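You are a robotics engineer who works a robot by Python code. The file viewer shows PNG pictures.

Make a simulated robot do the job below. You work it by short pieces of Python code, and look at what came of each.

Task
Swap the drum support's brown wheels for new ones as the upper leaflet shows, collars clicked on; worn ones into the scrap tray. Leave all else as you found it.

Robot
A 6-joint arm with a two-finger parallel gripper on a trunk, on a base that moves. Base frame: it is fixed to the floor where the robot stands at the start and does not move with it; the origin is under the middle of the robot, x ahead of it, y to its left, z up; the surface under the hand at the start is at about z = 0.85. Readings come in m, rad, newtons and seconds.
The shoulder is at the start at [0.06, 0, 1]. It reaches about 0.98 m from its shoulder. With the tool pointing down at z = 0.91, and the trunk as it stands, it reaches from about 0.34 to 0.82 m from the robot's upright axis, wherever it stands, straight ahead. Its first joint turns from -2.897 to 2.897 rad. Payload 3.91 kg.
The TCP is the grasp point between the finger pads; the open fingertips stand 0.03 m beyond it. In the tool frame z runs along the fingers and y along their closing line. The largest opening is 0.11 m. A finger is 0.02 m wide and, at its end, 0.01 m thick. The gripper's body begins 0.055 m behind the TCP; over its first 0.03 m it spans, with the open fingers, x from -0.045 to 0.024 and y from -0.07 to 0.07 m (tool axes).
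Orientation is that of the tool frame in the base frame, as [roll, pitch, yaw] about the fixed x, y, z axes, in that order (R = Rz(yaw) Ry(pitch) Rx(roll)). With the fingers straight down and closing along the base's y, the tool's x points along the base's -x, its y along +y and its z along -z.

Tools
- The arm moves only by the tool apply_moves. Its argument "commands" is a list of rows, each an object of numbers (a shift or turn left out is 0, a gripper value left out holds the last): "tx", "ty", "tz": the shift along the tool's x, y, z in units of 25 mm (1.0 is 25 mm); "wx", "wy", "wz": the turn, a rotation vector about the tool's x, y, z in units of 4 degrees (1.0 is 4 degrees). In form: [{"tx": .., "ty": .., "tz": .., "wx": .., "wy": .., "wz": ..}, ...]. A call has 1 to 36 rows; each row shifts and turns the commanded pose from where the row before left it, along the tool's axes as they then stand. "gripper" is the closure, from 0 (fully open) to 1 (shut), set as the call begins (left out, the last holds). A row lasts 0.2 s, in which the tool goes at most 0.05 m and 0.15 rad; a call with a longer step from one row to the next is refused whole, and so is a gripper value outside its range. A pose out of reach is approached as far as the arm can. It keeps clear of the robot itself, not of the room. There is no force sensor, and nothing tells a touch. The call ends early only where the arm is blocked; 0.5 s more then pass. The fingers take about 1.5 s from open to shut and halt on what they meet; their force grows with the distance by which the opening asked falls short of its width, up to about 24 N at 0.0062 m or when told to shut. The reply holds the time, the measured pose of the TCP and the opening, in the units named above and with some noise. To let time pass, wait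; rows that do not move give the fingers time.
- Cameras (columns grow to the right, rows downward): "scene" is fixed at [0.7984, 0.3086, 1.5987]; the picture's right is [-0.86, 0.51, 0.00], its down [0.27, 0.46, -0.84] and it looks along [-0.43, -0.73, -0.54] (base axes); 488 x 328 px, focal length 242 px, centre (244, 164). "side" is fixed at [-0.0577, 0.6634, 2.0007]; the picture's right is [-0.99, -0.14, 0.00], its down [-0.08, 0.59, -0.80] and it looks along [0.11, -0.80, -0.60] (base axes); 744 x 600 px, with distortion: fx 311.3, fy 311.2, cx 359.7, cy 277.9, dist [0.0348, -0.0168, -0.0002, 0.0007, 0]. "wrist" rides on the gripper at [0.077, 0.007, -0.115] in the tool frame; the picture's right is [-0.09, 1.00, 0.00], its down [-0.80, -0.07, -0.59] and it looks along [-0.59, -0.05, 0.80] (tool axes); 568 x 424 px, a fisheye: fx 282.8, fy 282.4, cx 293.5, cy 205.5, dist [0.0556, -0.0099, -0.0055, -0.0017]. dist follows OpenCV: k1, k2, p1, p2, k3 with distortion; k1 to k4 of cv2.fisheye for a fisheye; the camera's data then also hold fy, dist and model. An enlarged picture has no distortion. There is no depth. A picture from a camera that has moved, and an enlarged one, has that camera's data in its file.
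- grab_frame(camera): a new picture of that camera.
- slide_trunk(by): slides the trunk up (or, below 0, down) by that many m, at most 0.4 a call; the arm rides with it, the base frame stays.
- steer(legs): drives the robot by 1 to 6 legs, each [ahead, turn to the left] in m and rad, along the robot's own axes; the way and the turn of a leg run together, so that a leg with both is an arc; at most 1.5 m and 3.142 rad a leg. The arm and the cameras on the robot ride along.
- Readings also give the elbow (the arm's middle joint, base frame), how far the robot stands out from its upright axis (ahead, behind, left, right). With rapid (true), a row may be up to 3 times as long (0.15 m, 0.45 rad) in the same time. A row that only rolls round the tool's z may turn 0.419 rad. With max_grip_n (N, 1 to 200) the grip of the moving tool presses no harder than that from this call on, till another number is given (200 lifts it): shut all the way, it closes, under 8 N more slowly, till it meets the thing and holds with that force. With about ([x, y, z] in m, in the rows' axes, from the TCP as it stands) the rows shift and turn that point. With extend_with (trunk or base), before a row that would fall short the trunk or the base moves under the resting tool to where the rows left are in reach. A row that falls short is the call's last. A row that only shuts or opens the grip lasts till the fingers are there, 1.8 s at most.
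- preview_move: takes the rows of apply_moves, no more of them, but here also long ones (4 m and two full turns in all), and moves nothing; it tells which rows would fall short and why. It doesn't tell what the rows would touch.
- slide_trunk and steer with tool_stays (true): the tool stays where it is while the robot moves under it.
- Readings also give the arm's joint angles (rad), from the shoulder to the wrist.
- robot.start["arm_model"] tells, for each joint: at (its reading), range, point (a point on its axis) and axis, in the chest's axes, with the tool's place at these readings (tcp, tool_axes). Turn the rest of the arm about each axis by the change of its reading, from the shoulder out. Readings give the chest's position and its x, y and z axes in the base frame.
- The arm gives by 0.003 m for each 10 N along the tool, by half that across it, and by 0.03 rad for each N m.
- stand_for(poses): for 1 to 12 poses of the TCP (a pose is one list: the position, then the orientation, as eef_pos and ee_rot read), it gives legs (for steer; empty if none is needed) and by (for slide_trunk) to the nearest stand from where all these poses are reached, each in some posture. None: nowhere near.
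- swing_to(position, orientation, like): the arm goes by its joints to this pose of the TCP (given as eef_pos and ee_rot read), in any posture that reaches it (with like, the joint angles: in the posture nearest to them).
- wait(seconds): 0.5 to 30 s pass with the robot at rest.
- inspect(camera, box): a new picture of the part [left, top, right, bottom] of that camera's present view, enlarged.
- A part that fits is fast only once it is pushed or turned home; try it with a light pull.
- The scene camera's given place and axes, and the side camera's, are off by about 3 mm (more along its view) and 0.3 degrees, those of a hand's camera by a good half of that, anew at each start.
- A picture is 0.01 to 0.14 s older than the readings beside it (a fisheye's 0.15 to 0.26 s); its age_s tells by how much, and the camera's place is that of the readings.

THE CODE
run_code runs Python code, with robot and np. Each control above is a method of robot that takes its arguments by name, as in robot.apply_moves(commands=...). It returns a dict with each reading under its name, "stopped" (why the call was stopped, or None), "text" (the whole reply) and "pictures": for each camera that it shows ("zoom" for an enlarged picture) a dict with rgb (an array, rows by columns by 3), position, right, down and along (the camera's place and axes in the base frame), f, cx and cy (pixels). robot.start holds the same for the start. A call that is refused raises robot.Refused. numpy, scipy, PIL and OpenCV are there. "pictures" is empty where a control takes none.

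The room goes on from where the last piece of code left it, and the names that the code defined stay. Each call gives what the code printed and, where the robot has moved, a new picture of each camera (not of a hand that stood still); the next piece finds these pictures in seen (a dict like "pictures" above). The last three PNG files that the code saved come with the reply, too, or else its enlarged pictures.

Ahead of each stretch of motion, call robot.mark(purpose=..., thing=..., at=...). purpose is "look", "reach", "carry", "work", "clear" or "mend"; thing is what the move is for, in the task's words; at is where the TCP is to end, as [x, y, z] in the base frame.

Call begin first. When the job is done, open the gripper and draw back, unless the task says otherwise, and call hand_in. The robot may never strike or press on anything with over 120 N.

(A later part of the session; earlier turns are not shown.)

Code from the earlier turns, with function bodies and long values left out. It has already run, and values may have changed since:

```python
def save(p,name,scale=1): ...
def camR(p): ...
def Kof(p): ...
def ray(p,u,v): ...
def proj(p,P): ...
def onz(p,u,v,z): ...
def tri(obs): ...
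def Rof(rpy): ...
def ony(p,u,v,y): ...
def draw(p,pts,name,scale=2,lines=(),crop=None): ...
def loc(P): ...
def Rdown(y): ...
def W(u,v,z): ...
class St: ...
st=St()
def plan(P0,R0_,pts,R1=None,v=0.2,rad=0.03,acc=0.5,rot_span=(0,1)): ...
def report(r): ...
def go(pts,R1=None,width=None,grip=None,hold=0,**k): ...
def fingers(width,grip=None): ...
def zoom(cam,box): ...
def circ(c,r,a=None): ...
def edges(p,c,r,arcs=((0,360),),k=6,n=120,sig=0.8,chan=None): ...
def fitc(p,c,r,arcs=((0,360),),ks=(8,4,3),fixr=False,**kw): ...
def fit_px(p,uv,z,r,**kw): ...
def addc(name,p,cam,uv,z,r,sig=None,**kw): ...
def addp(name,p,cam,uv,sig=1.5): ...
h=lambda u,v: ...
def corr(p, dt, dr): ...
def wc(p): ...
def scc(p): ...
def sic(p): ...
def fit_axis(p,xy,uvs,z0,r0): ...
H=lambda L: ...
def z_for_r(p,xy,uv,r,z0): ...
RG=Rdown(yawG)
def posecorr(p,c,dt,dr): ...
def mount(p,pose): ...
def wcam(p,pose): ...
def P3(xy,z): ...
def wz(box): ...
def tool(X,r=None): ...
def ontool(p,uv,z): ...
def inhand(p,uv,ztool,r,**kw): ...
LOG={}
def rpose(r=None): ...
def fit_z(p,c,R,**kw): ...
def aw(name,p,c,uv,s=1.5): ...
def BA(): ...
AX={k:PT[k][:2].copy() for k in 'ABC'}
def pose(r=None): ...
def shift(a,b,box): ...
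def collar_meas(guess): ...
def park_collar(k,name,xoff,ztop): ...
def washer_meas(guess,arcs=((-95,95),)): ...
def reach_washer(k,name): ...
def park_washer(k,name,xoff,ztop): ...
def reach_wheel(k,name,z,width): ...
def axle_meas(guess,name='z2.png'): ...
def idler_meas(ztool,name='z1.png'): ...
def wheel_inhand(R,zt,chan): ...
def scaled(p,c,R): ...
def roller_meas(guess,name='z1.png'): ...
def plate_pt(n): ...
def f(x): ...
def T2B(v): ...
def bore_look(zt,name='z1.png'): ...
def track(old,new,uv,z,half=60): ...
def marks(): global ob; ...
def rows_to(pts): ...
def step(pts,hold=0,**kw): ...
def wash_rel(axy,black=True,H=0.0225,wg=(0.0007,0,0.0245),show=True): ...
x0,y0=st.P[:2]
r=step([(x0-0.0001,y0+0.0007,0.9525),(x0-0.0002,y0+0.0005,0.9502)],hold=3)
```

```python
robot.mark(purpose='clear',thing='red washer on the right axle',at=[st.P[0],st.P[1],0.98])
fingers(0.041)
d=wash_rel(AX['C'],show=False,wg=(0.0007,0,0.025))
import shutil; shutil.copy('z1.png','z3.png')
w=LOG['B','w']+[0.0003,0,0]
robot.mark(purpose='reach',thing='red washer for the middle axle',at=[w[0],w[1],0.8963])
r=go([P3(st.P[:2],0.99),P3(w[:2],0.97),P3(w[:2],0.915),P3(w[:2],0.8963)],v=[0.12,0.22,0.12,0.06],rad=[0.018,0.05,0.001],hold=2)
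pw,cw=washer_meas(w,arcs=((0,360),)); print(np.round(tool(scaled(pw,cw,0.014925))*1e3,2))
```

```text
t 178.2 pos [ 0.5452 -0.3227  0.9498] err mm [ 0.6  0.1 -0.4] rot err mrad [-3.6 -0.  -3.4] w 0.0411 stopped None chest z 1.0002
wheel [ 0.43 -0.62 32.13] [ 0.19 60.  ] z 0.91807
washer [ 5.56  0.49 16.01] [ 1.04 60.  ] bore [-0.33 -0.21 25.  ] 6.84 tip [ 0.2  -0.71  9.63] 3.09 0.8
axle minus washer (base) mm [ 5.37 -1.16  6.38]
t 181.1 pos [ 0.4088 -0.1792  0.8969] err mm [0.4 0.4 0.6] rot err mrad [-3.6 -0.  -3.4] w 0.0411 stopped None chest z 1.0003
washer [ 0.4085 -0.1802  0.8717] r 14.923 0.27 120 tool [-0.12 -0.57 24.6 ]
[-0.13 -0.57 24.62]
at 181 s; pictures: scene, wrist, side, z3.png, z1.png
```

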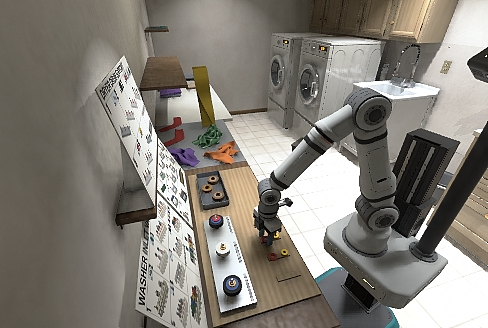

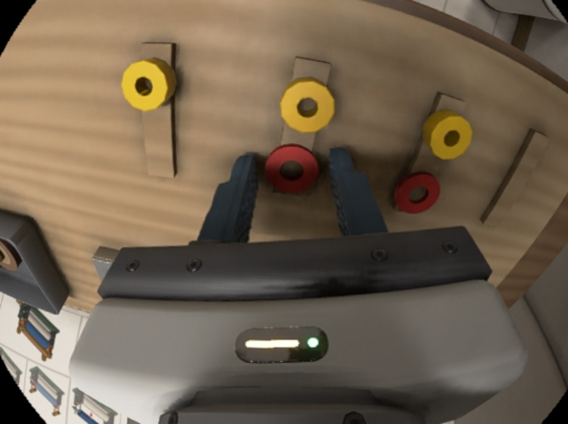

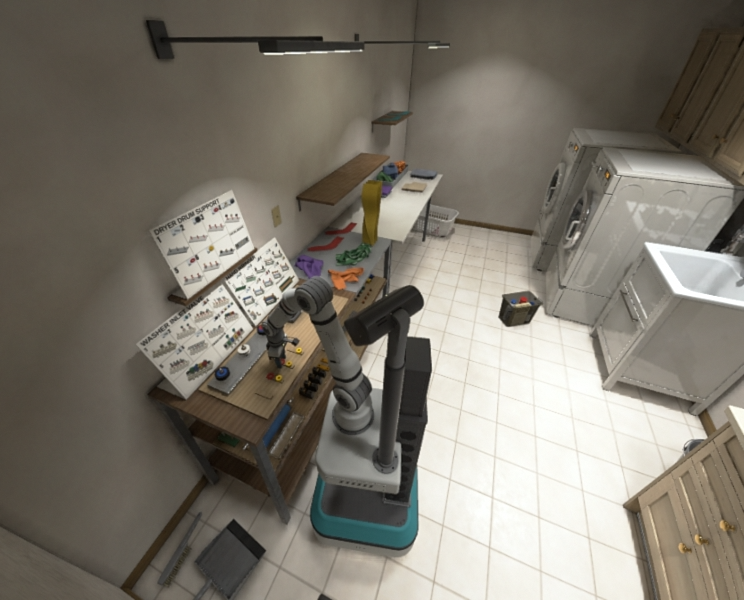

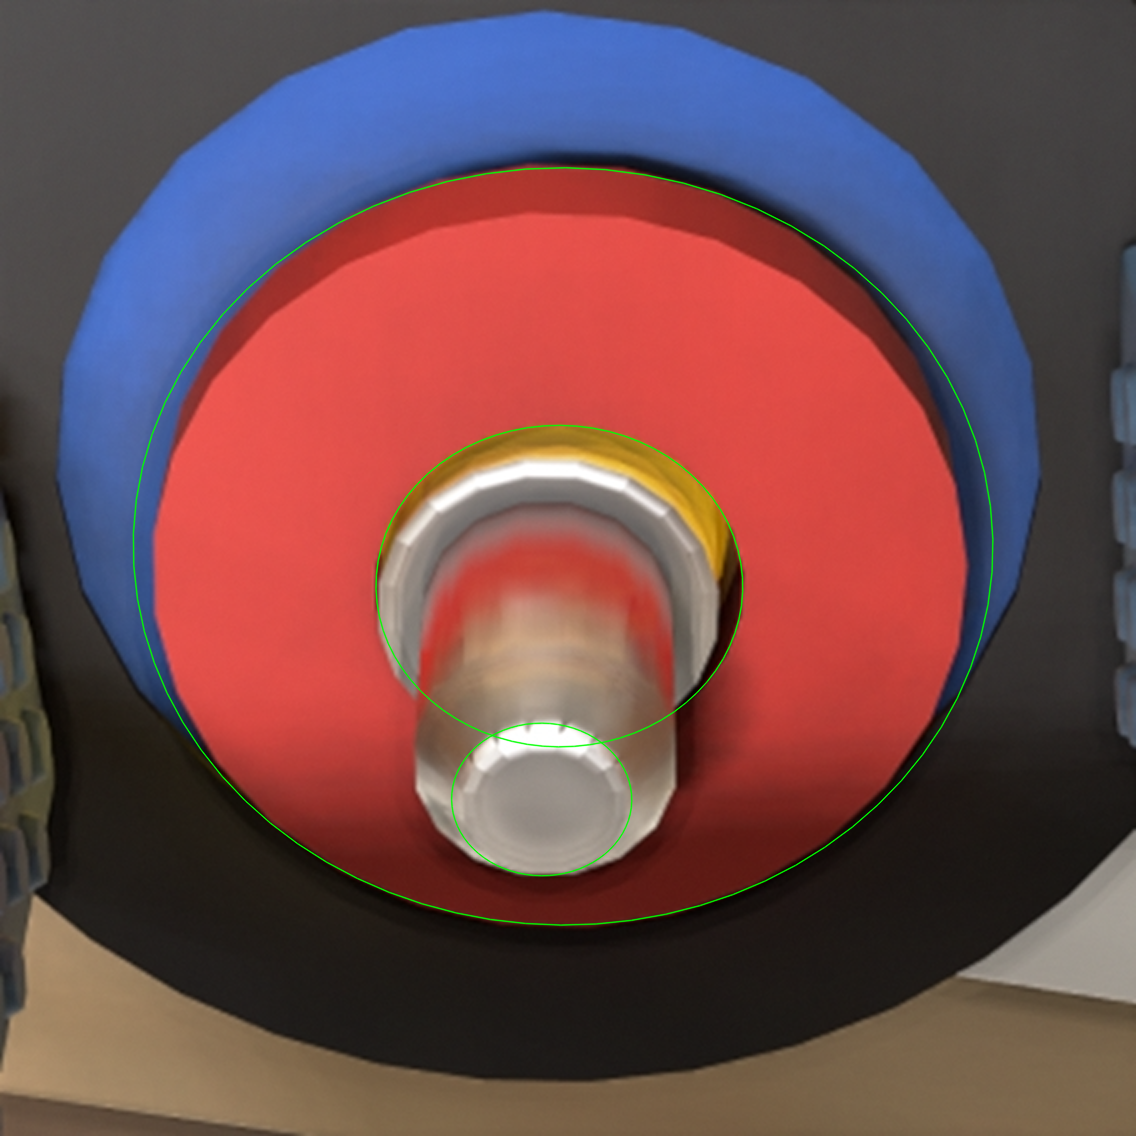

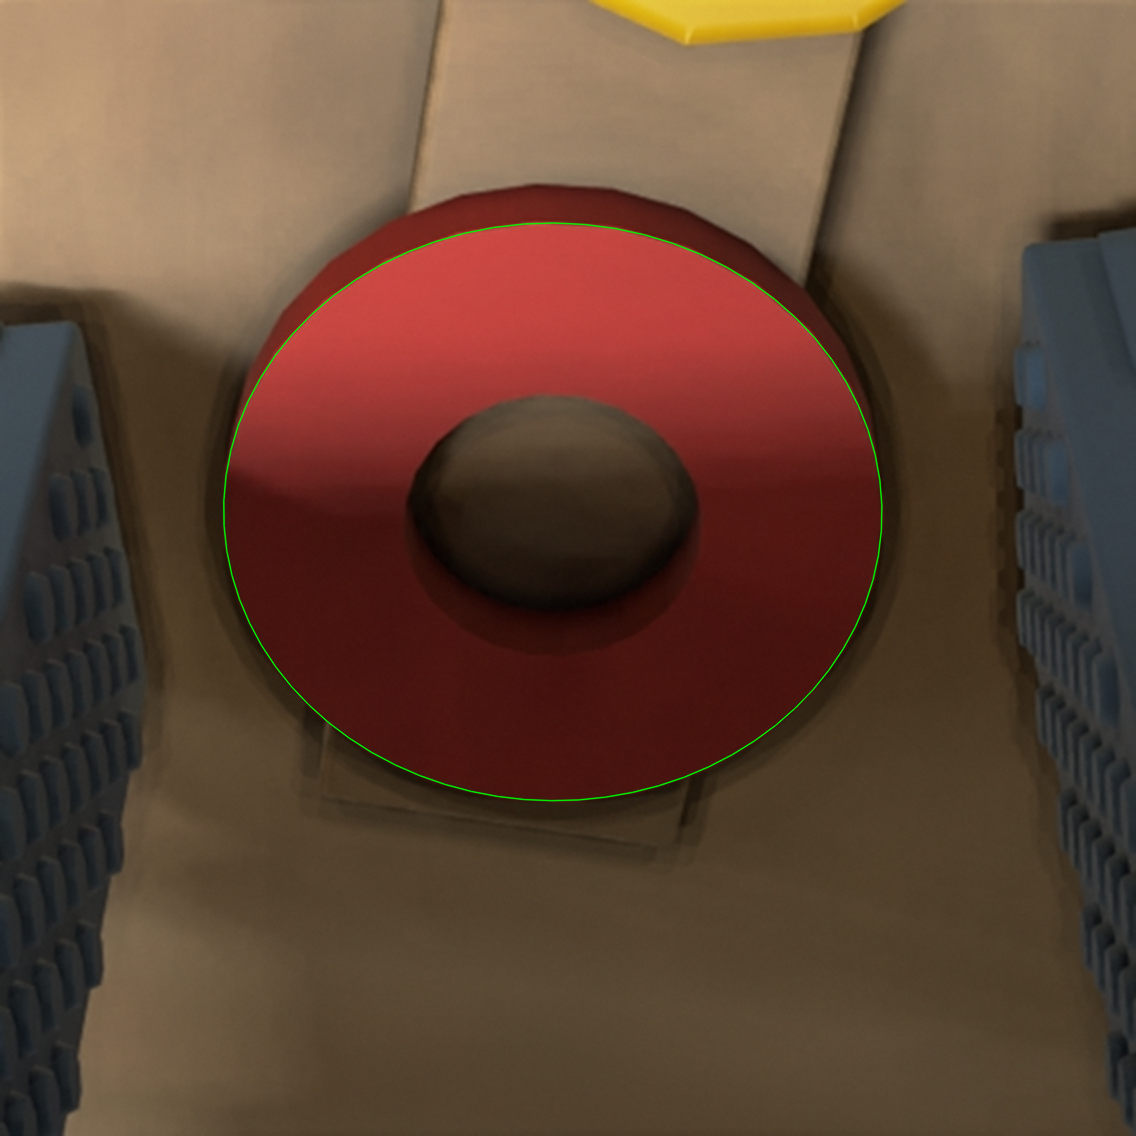

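```python
fingers(0.0)
pw,cw=washer_meas(T2B([0,0,0.0246])); hw=tool(scaled(pw,cw,0.014925)); print(np.round(hw*1e3,2))
assert abs(hw[0])<0.003 and abs(hw[1])<0.001 and 0.022<hw[2]<0.027
xy=AX['B']-(RG@hw)[:2]; print(xy)
robot.mark(purpose='carry',thing='red washer onto the middle axle',at=[xy[0],xy[1],0.951])
r=go([P3(st.P[:2],0.975),P3(xy,0.992),P3(xy,0.974),P3(xy,0.9580)],v=[0.15,0.22,0.1,0.04],rad=[0.05,0.016,0.001],hold=3)
d=wash_rel(AX['B'],black=False,wg=hw); print(r['joint angles'])
G=wz([225,95,361,231]); save(G,'z2.png',2)
```

```text
t 181.9 pos [ 0.4091 -0.1793  0.8966] err mm [0.7 0.3 0.3] rot err mrad [-3.6 -0.  -3.4] w 0.0283 stopped None chest z 1.0002
washer [ 0.4088 -0.1796  0.8717] r 14.974 0.36 103 tool [-0.37 -0.01 24.6 ]
[-0.11  0.02 24.15]
[ 0.5791 -0.1927]
t 184.8 pos [ 0.5802 -0.1926  0.9579] err mm [ 1.1  0.1 -0.1] rot err mrad [-3.6 -0.  -3.4] w 0.0283 stopped None chest z 1.0002
washer [-0.25 -0.03 24.45] [ 0.35 46.  ] bore [-0.11 -0.01 24.15] 6.74 tip [-0.48 -0.37 17.1 ] 2.99 0.71
axle minus washer (base) mm [ 0.23 -0.35  7.35]
[0.354, 0.497, 0.0, 1.653, -0.003, 0.991, -0.358]
at 185 s; pictures: scene, wrist, side, z1.png, z2.png
```

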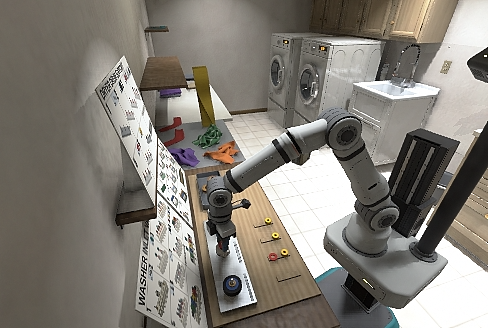

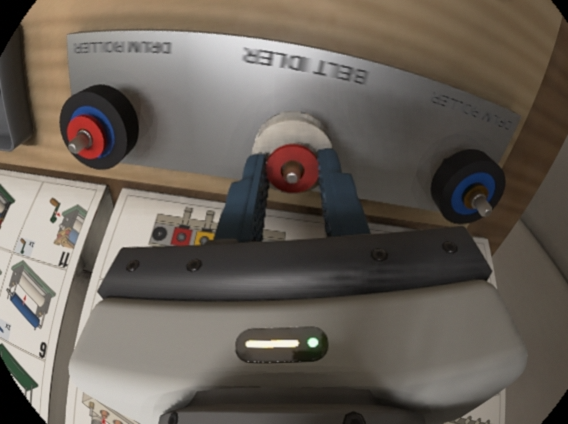

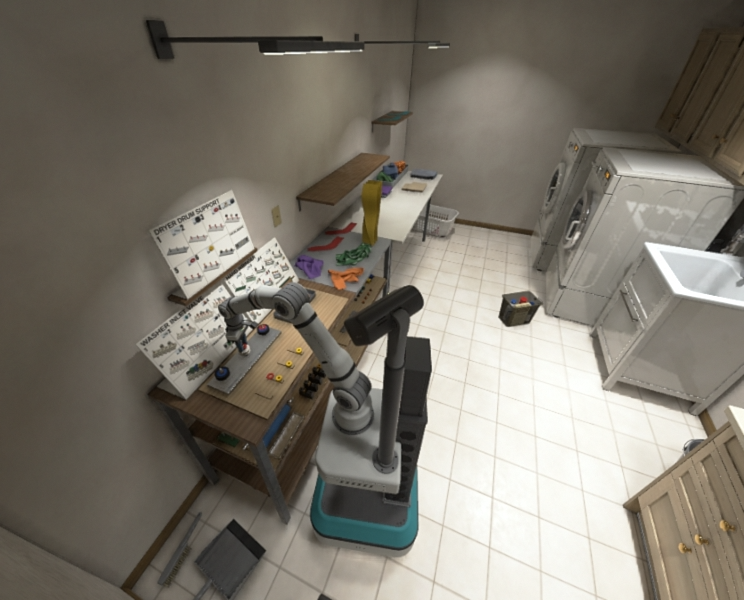

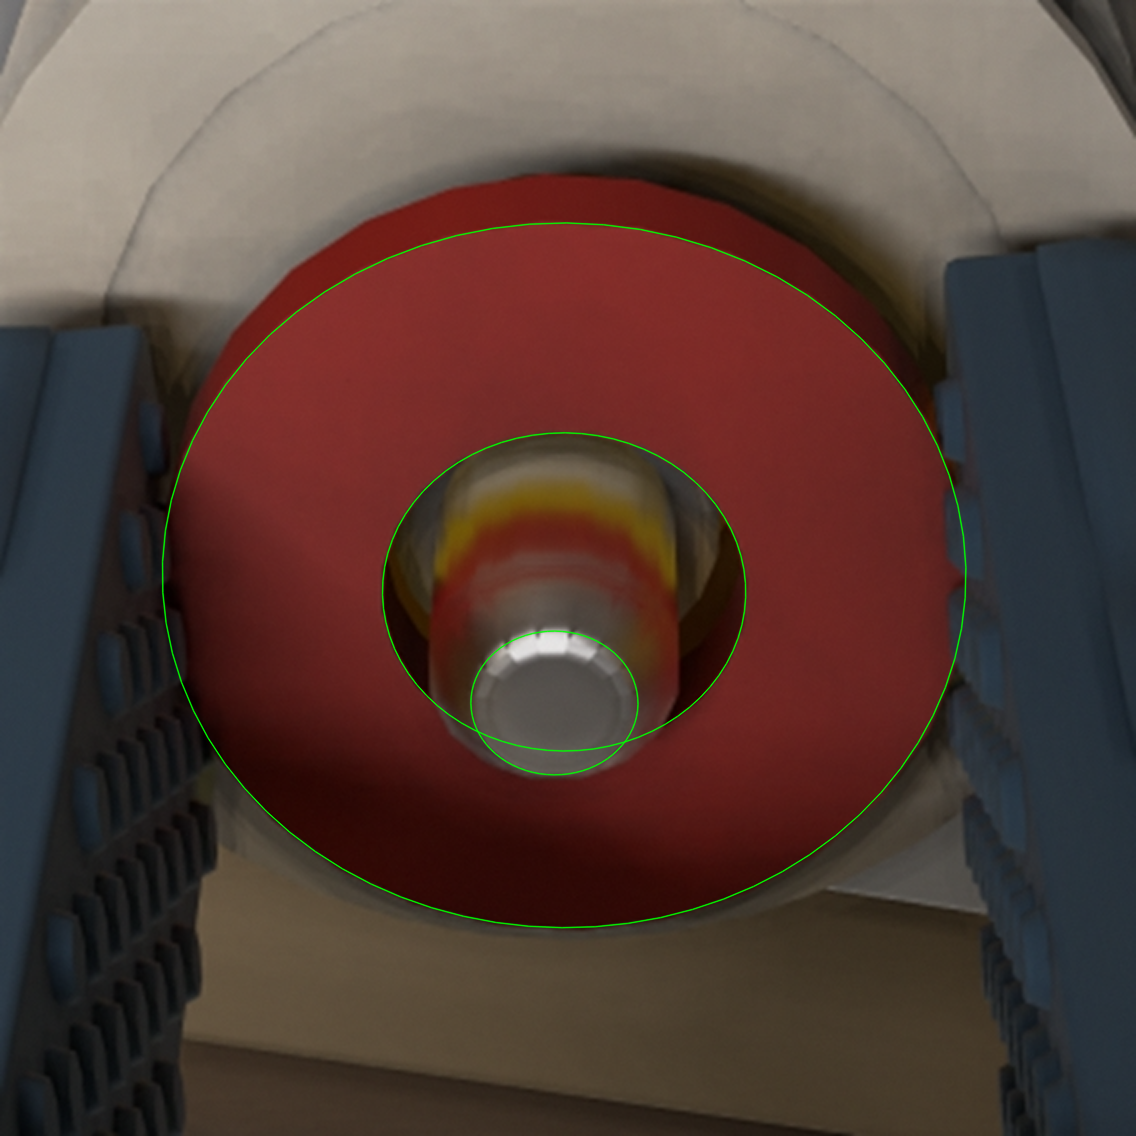

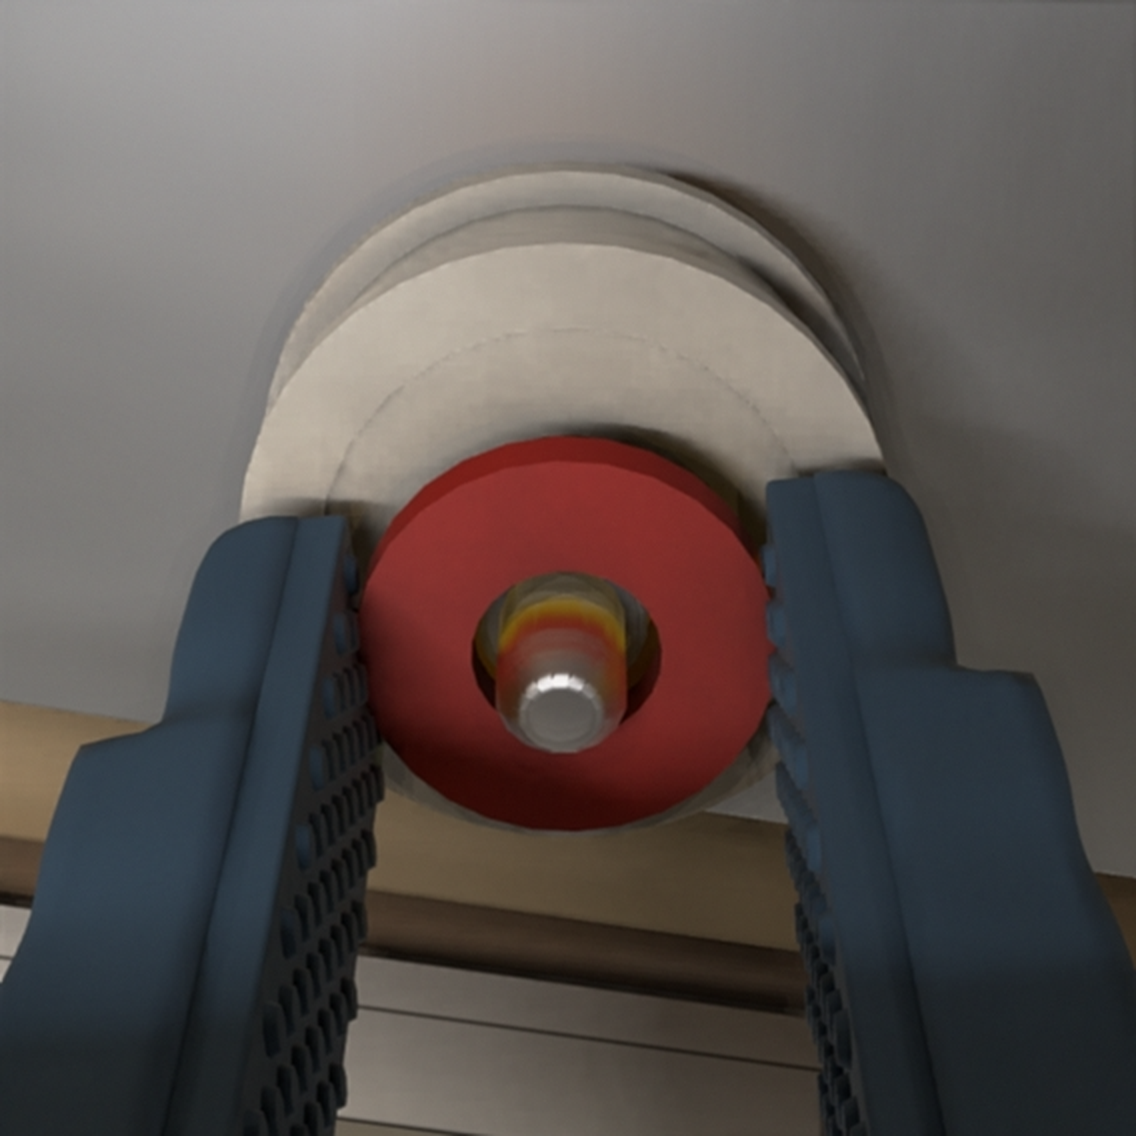

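```python
x0,y0=st.P[:2]
r=step([(x0,y0,0.9560),(x0+0.0001,y0-0.0001,0.9542)],hold=3)
print(r['joint angles'])
d=wash_rel(AX['B'],black=False,wg=hw)
```

```text
t 185.9 pos [ 0.5801 -0.1927  0.9544] err mm [0.9 0.1 0.2] rot err mrad [-3.6 -0.  -3.4] w 0.0283 stopped None chest z 1.0002
[0.354, 0.501, 0.0, 1.655, -0.003, 0.984, -0.358]
washer [-0.39 -0.03 24.76] [ 0.49 49.  ] bore [-0.11 -0.01 24.15] 6.74 tip [ 0.23 -0.26 13.3 ] 2.91 0.64
axle minus washer (base) mm [-0.61 -0.23 11.46]
at 186 s; pictures: scene, wrist, side, z1.png
```

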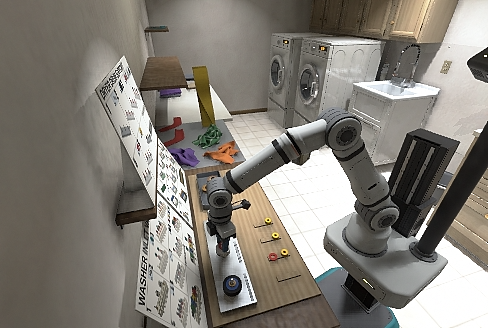

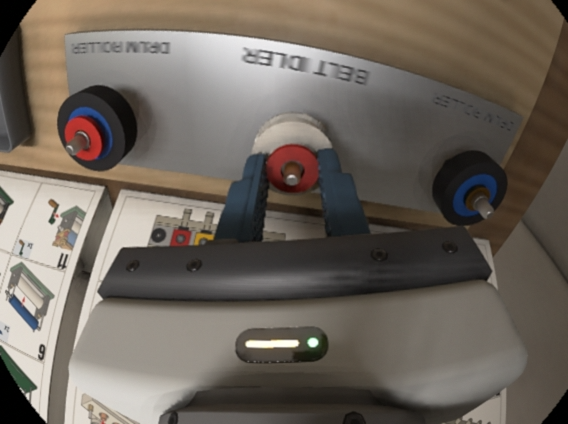

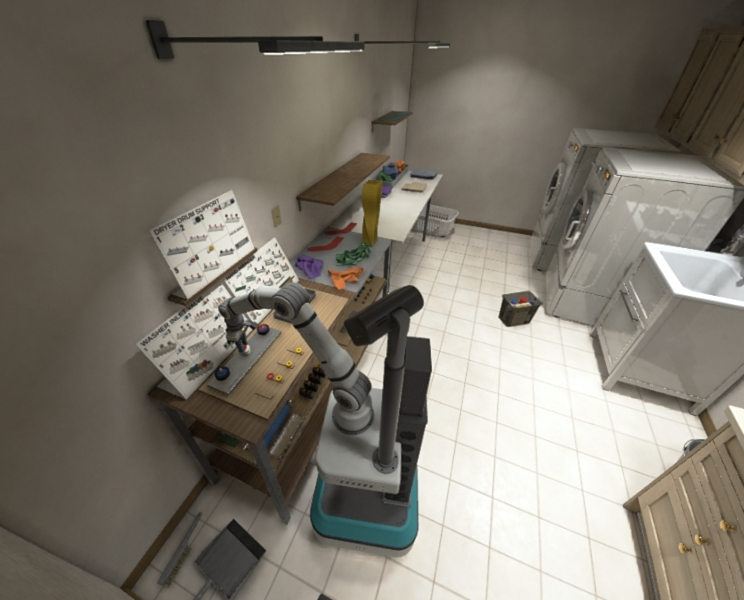

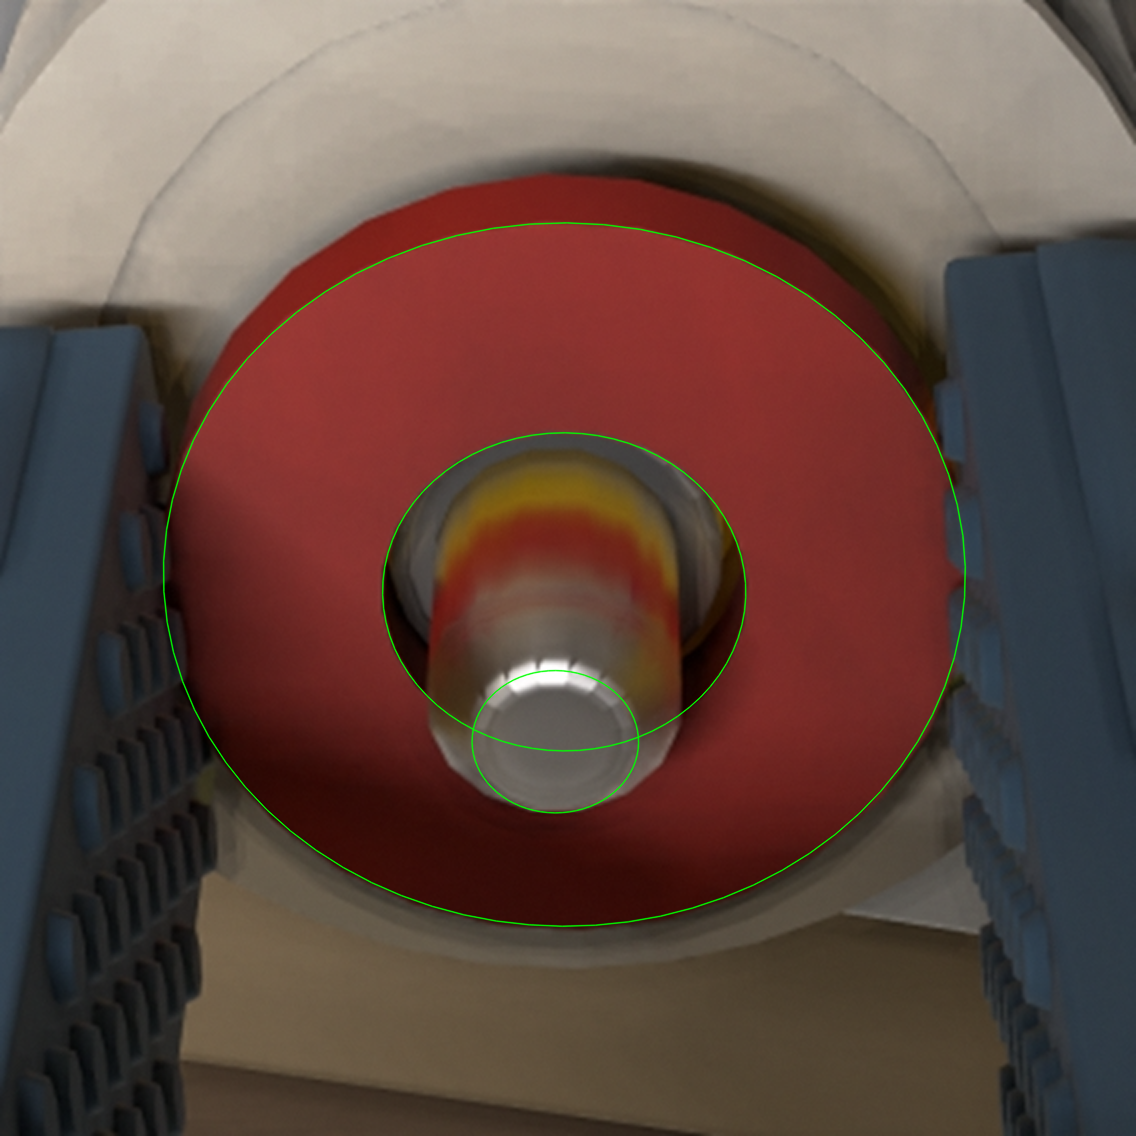

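```python
G2=wz([225,95,361,231])
for g in (G,G2):
    cr=fitc(g,P3(AX['B'],0.9185),0.0245,arcs=((95,265),),ks=(16,8,4,3)); print(cr, np.round((scaled(g,cr,0.0245)-np.array(g['position']))*1e3,2))
draw(G2,[],'z2.png',2,[circ(*cr[:2])])
for g in (G,G2):
    cr=fitc(g,P3(AX['B'],0.9185),0.0245,arcs=((95,265),(-20,20)),ks=(16,8,4,3)); print(cr, np.round((scaled(g,cr,0.0245)-np.array(g['position']))*1e3,2))
```

```text
(array([ 0.58  , -0.1928,  0.9185]), np.float64(0.025104437284477022), 0.14655446497515748, 53) [  77.05   -6.75 -149.38]
(array([ 0.5792, -0.1928,  0.9185]), np.float64(0.024910560169498875), 0.14307345995873305, 51) [  76.78   -6.71 -146.81]
(array([ 0.5797, -0.1928,  0.9185]), np.float64(0.02480835411259694), 0.39819973996277314, 65) [  77.62   -6.81 -151.17]
(array([ 0.5782, -0.1923,  0.9185]), np.float64(0.0238537734006181), 0.6601596493518604, 52) [  79.09   -6.46 -153.31]
at 186 s; pictures: z2.png
```

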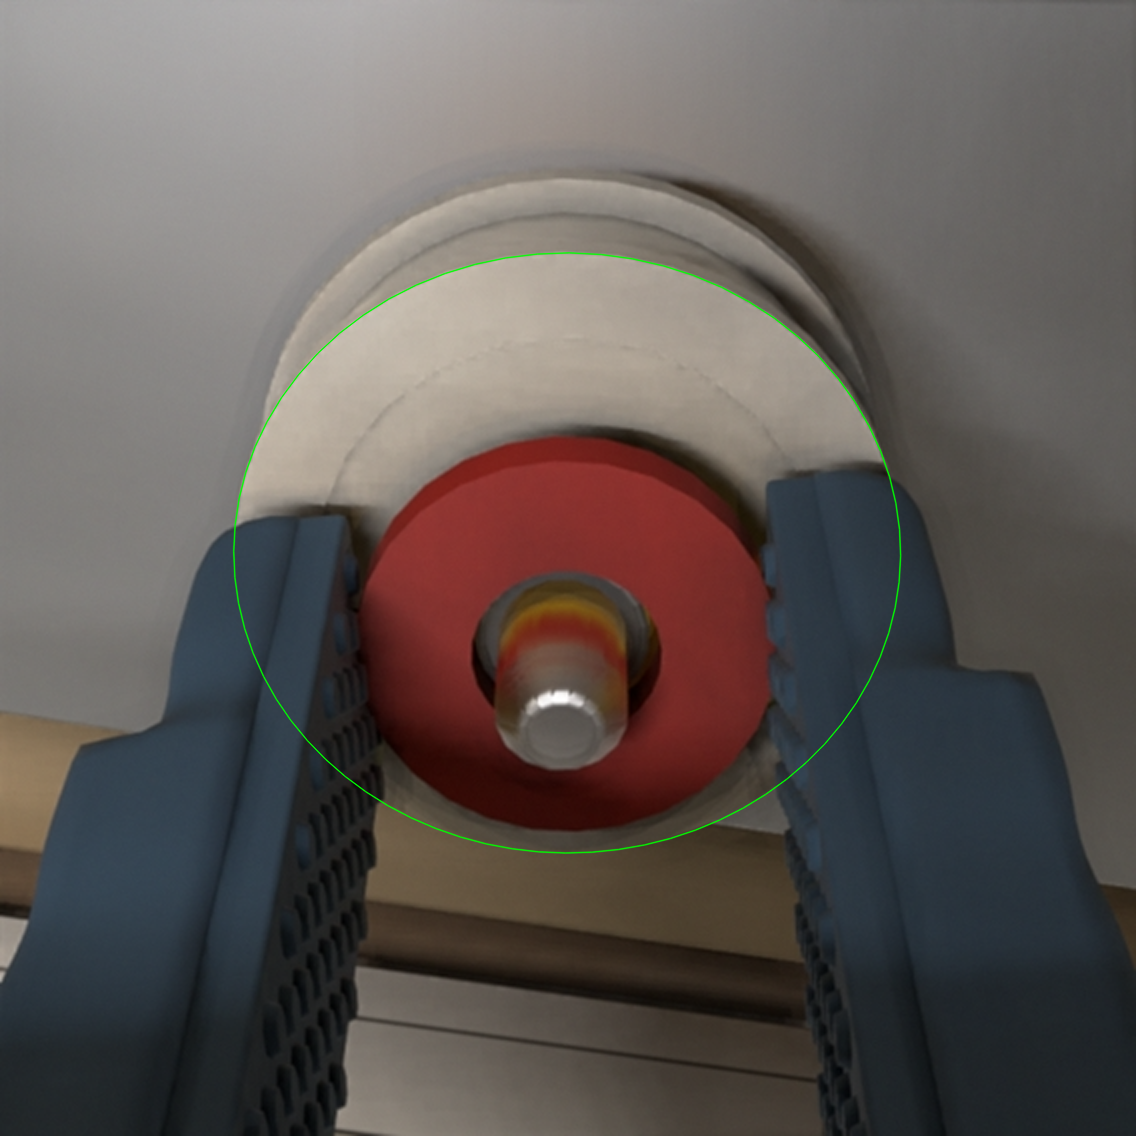

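```python
r=step([(x0,y0-0.0001,0.9523),(x0-0.0001,y0-0.0001,0.9504)],hold=3)
d=wash_rel(AX['B'],black=False,wg=hw)
```

```text
t 187.0 pos [ 0.5803 -0.1921  0.9508] err mm [1.3 0.7 0.4] rot err mrad [-3.6 -0.  -3.4] w 0.0283 stopped None chest z 1.0003
washer [-0.35 -0.   24.65] [ 0.58 61.  ] bore [-0.1  -0.02 24.15] 6.74 tip [-0.01 -0.38  9.5 ] 2.99 0.88
axle minus washer (base) mm [-0.33 -0.38 15.15]
at 187 s; pictures: scene, wrist, side, z1.png
```

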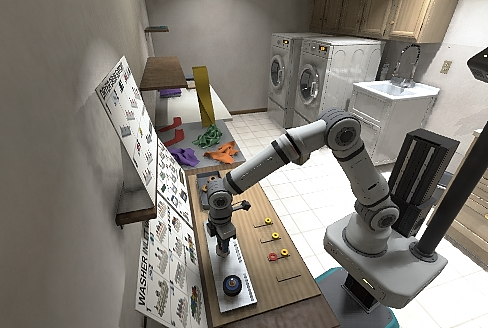

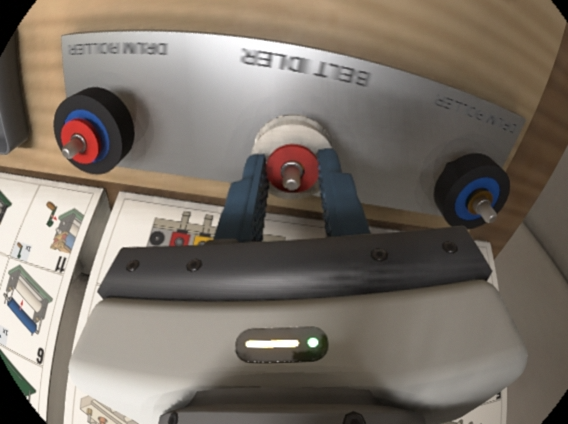

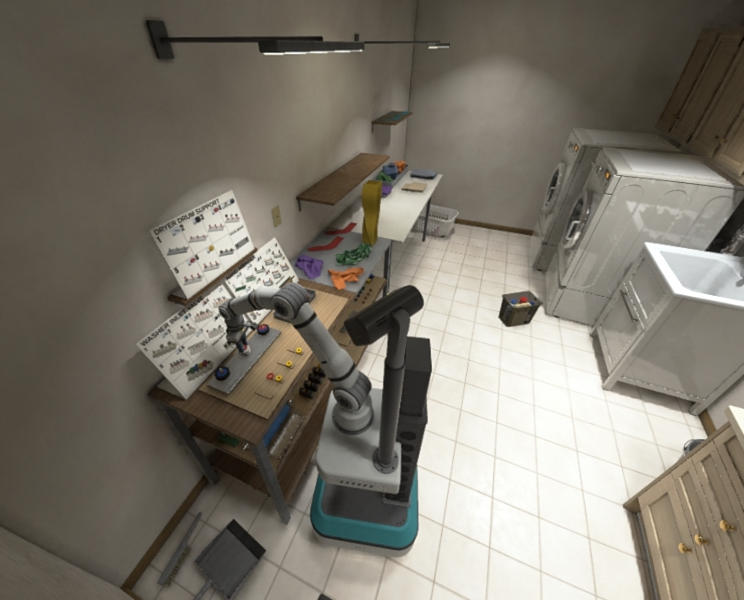

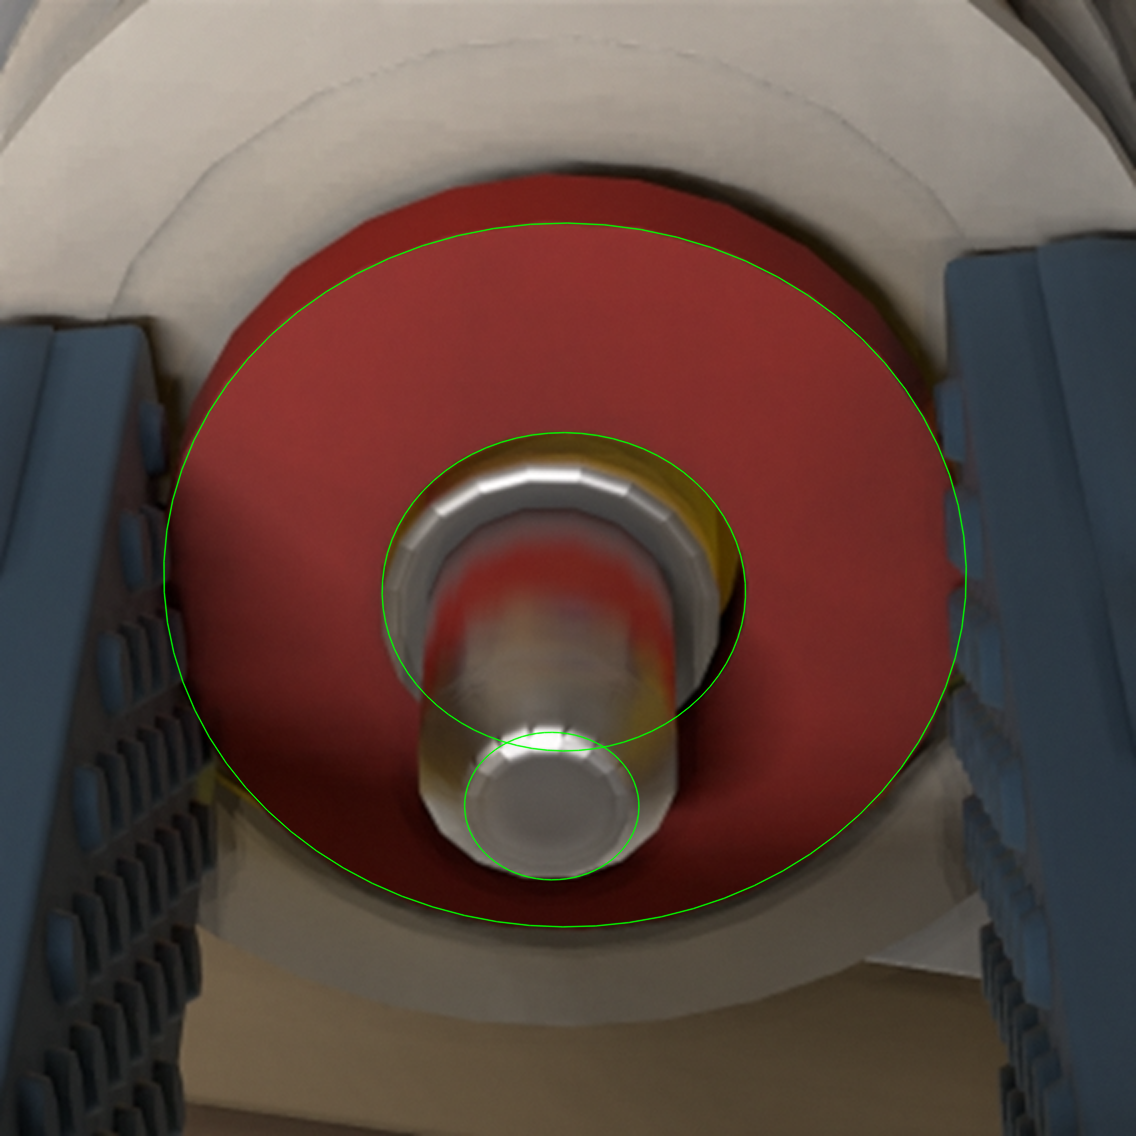

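```python
robot.mark(purpose='clear',thing='red washer on the middle axle',at=[st.P[0],st.P[1],0.98])
fingers(0.041)
save(wz([258,135,328,205]),'z3.png',1)
w=LOG['A','w']+[0.0003,-0.0002,0]
robot.mark(purpose='reach',thing='red washer for the left axle',at=[w[0],w[1],0.8963])
r=go([P3(st.P[:2],0.99),P3(w[:2],0.97),P3(w[:2],0.915),P3(w[:2],0.8963)],v=[0.12,0.22,0.12,0.06],rad=[0.018,0.05,0.001],hold=2)
pw,cw=washer_meas(w,arcs=((0,360),)); print(np.round(tool(scaled(pw,cw,0.014925))*1e3,2))
```

```text
t 187.8 pos [ 0.5805 -0.1921  0.9505] err mm [1.5 0.7 0.1] rot err mrad [-3.6 -0.  -3.4] w 0.0414 stopped None chest z 1.0002
t 190.5 pos [ 0.432  -0.1026  0.8951] err mm [ 0.1 -0.2 -1.2] rot err mrad [-3.6 -0.  -3.4] w 0.0414 stopped None chest z 1.0003
washer [ 0.4311 -0.1024  0.8718] r 15.008 0.28 120 tool [ 0.77  0.02 24.5 ]
[ 1.2   0.06 23.74]
at 191 s; pictures: scene, wrist, side, z3.png, z1.png
```

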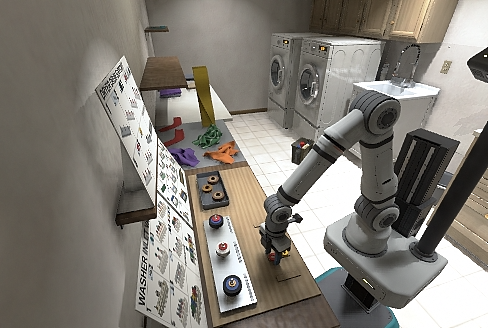

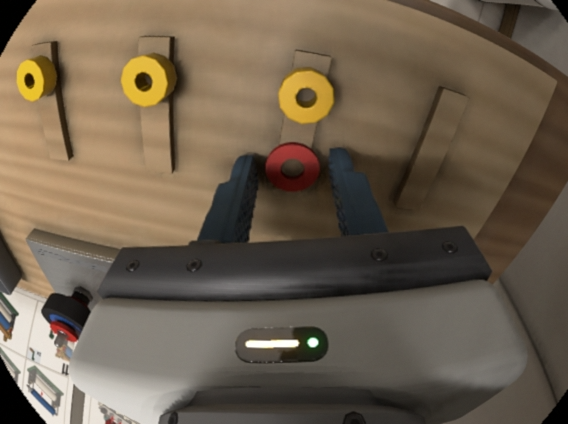

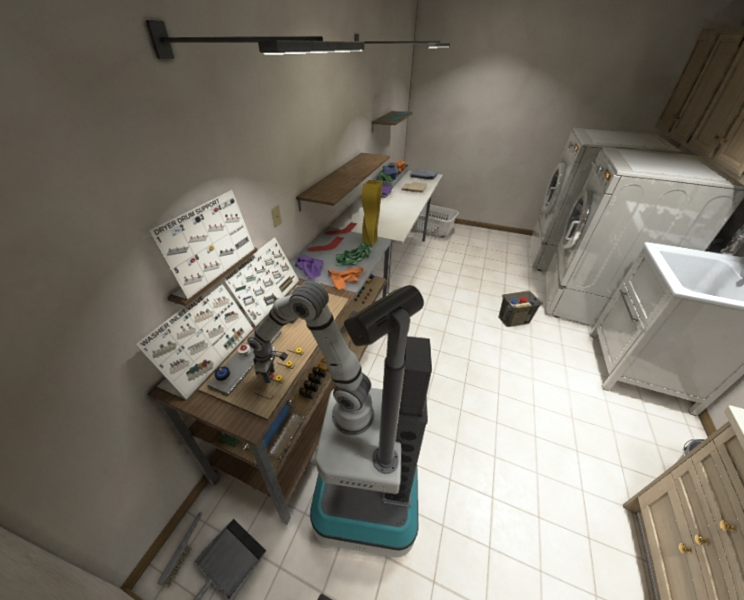

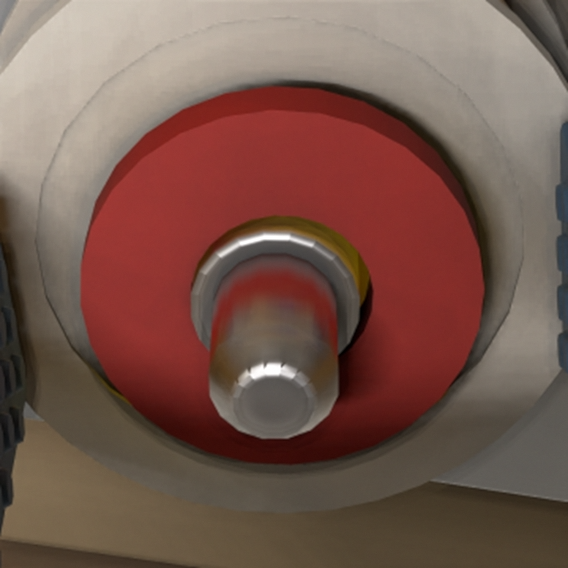

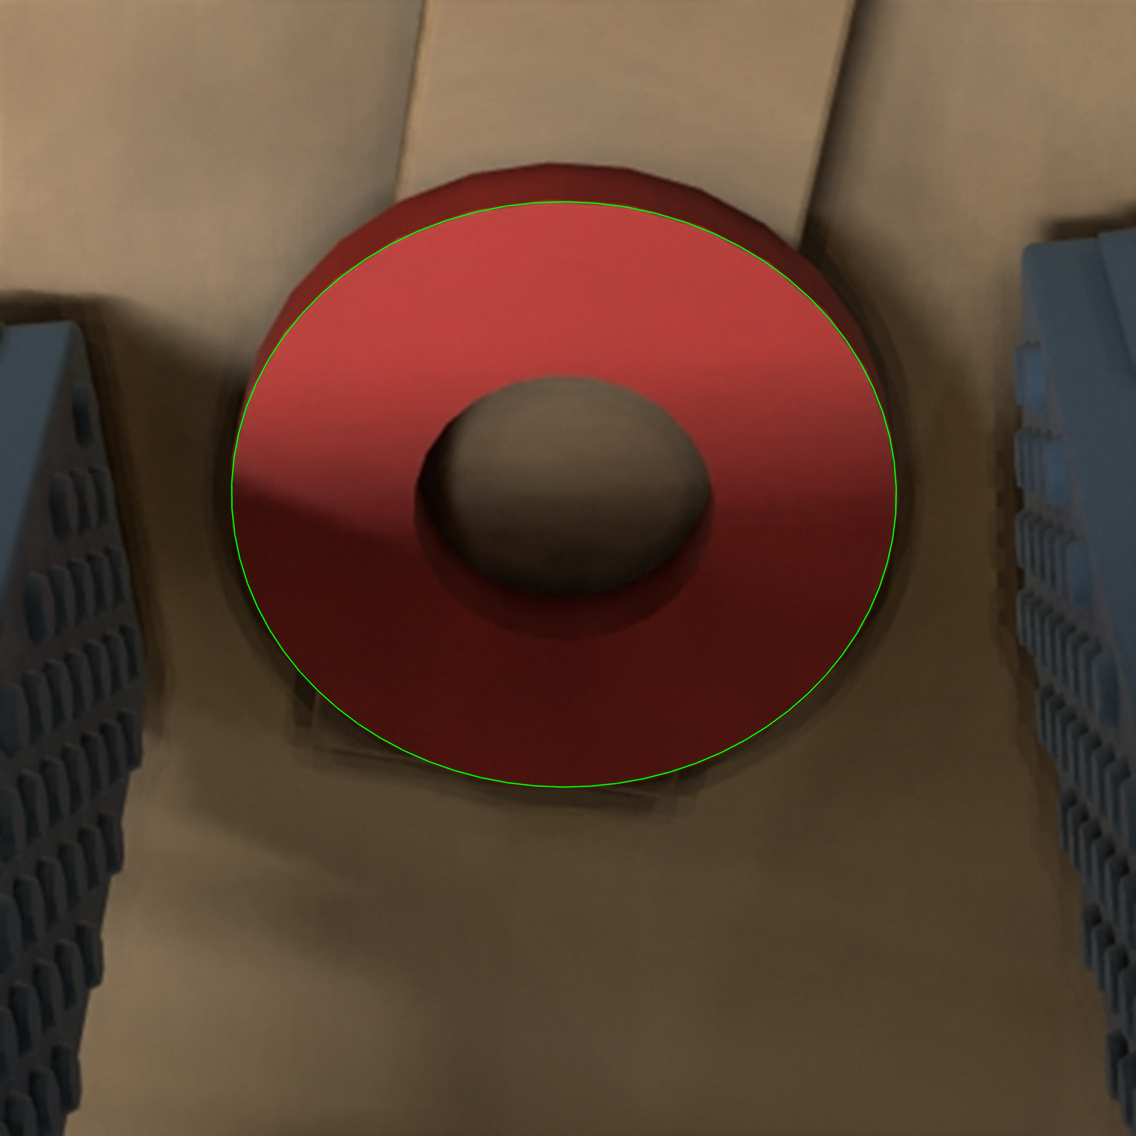

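```python
fingers(0.0)
pw,cw=washer_meas(T2B([0.001,0,0.0242])); hw=tool(scaled(pw,cw,0.014925)); print(np.round(hw*1e3,2))
assert abs(hw[0])<0.003 and abs(hw[1])<0.001 and 0.022<hw[2]<0.027
xy=AX['A']-(RG@hw)[:2]; print(xy)
robot.mark(purpose='carry',thing='red washer onto the left axle',at=[xy[0],xy[1],0.951])
r=go([P3(st.P[:2],0.975),P3(xy,0.992),P3(xy,0.974),P3(xy,0.9578)],v=[0.15,0.22,0.1,0.04],rad=[0.05,0.016,0.001],hold=3)
d=wash_rel(AX['A'],wg=hw); print(r['joint angles'])
```

```text
t 191.3 pos [ 0.4322 -0.1026  0.895 ] err mm [ 0.3 -0.2 -1.3] rot err mrad [-3.6 -0.  -3.4] w 0.0282 stopped None chest z 1.0002
washer [ 0.4311 -0.1025  0.8721] r 15.006 0.38 105 tool [ 0.75 -0.04 24.2 ]
[ 1.16 -0.   23.45]
[ 0.6163 -0.0624]
t 194.4 pos [ 0.6162 -0.0614  0.9581] err mm [-0.1  1.   0.3] rot err mrad [-3.6 -0.  -3.4] w 0.0282 stopped None chest z 1.0002
wheel [ 1.69  0.12 39.86] [ 0.16 70.  ] z 0.91794
washer [ 1.25  0.   23.26] [ 0.34 72.  ] bore [ 1.15 -0.01 23.45] 6.75 tip [ 1.58 -0.41 17.36] 2.91 0.83
axle minus washer (base) mm [-0.33 -0.41  5.91]
[0.11, 0.511, 0.0, 1.63, -0.005, 1.0, -0.113]
at 194 s; pictures: scene, wrist, side, z2.png, z1.png
```

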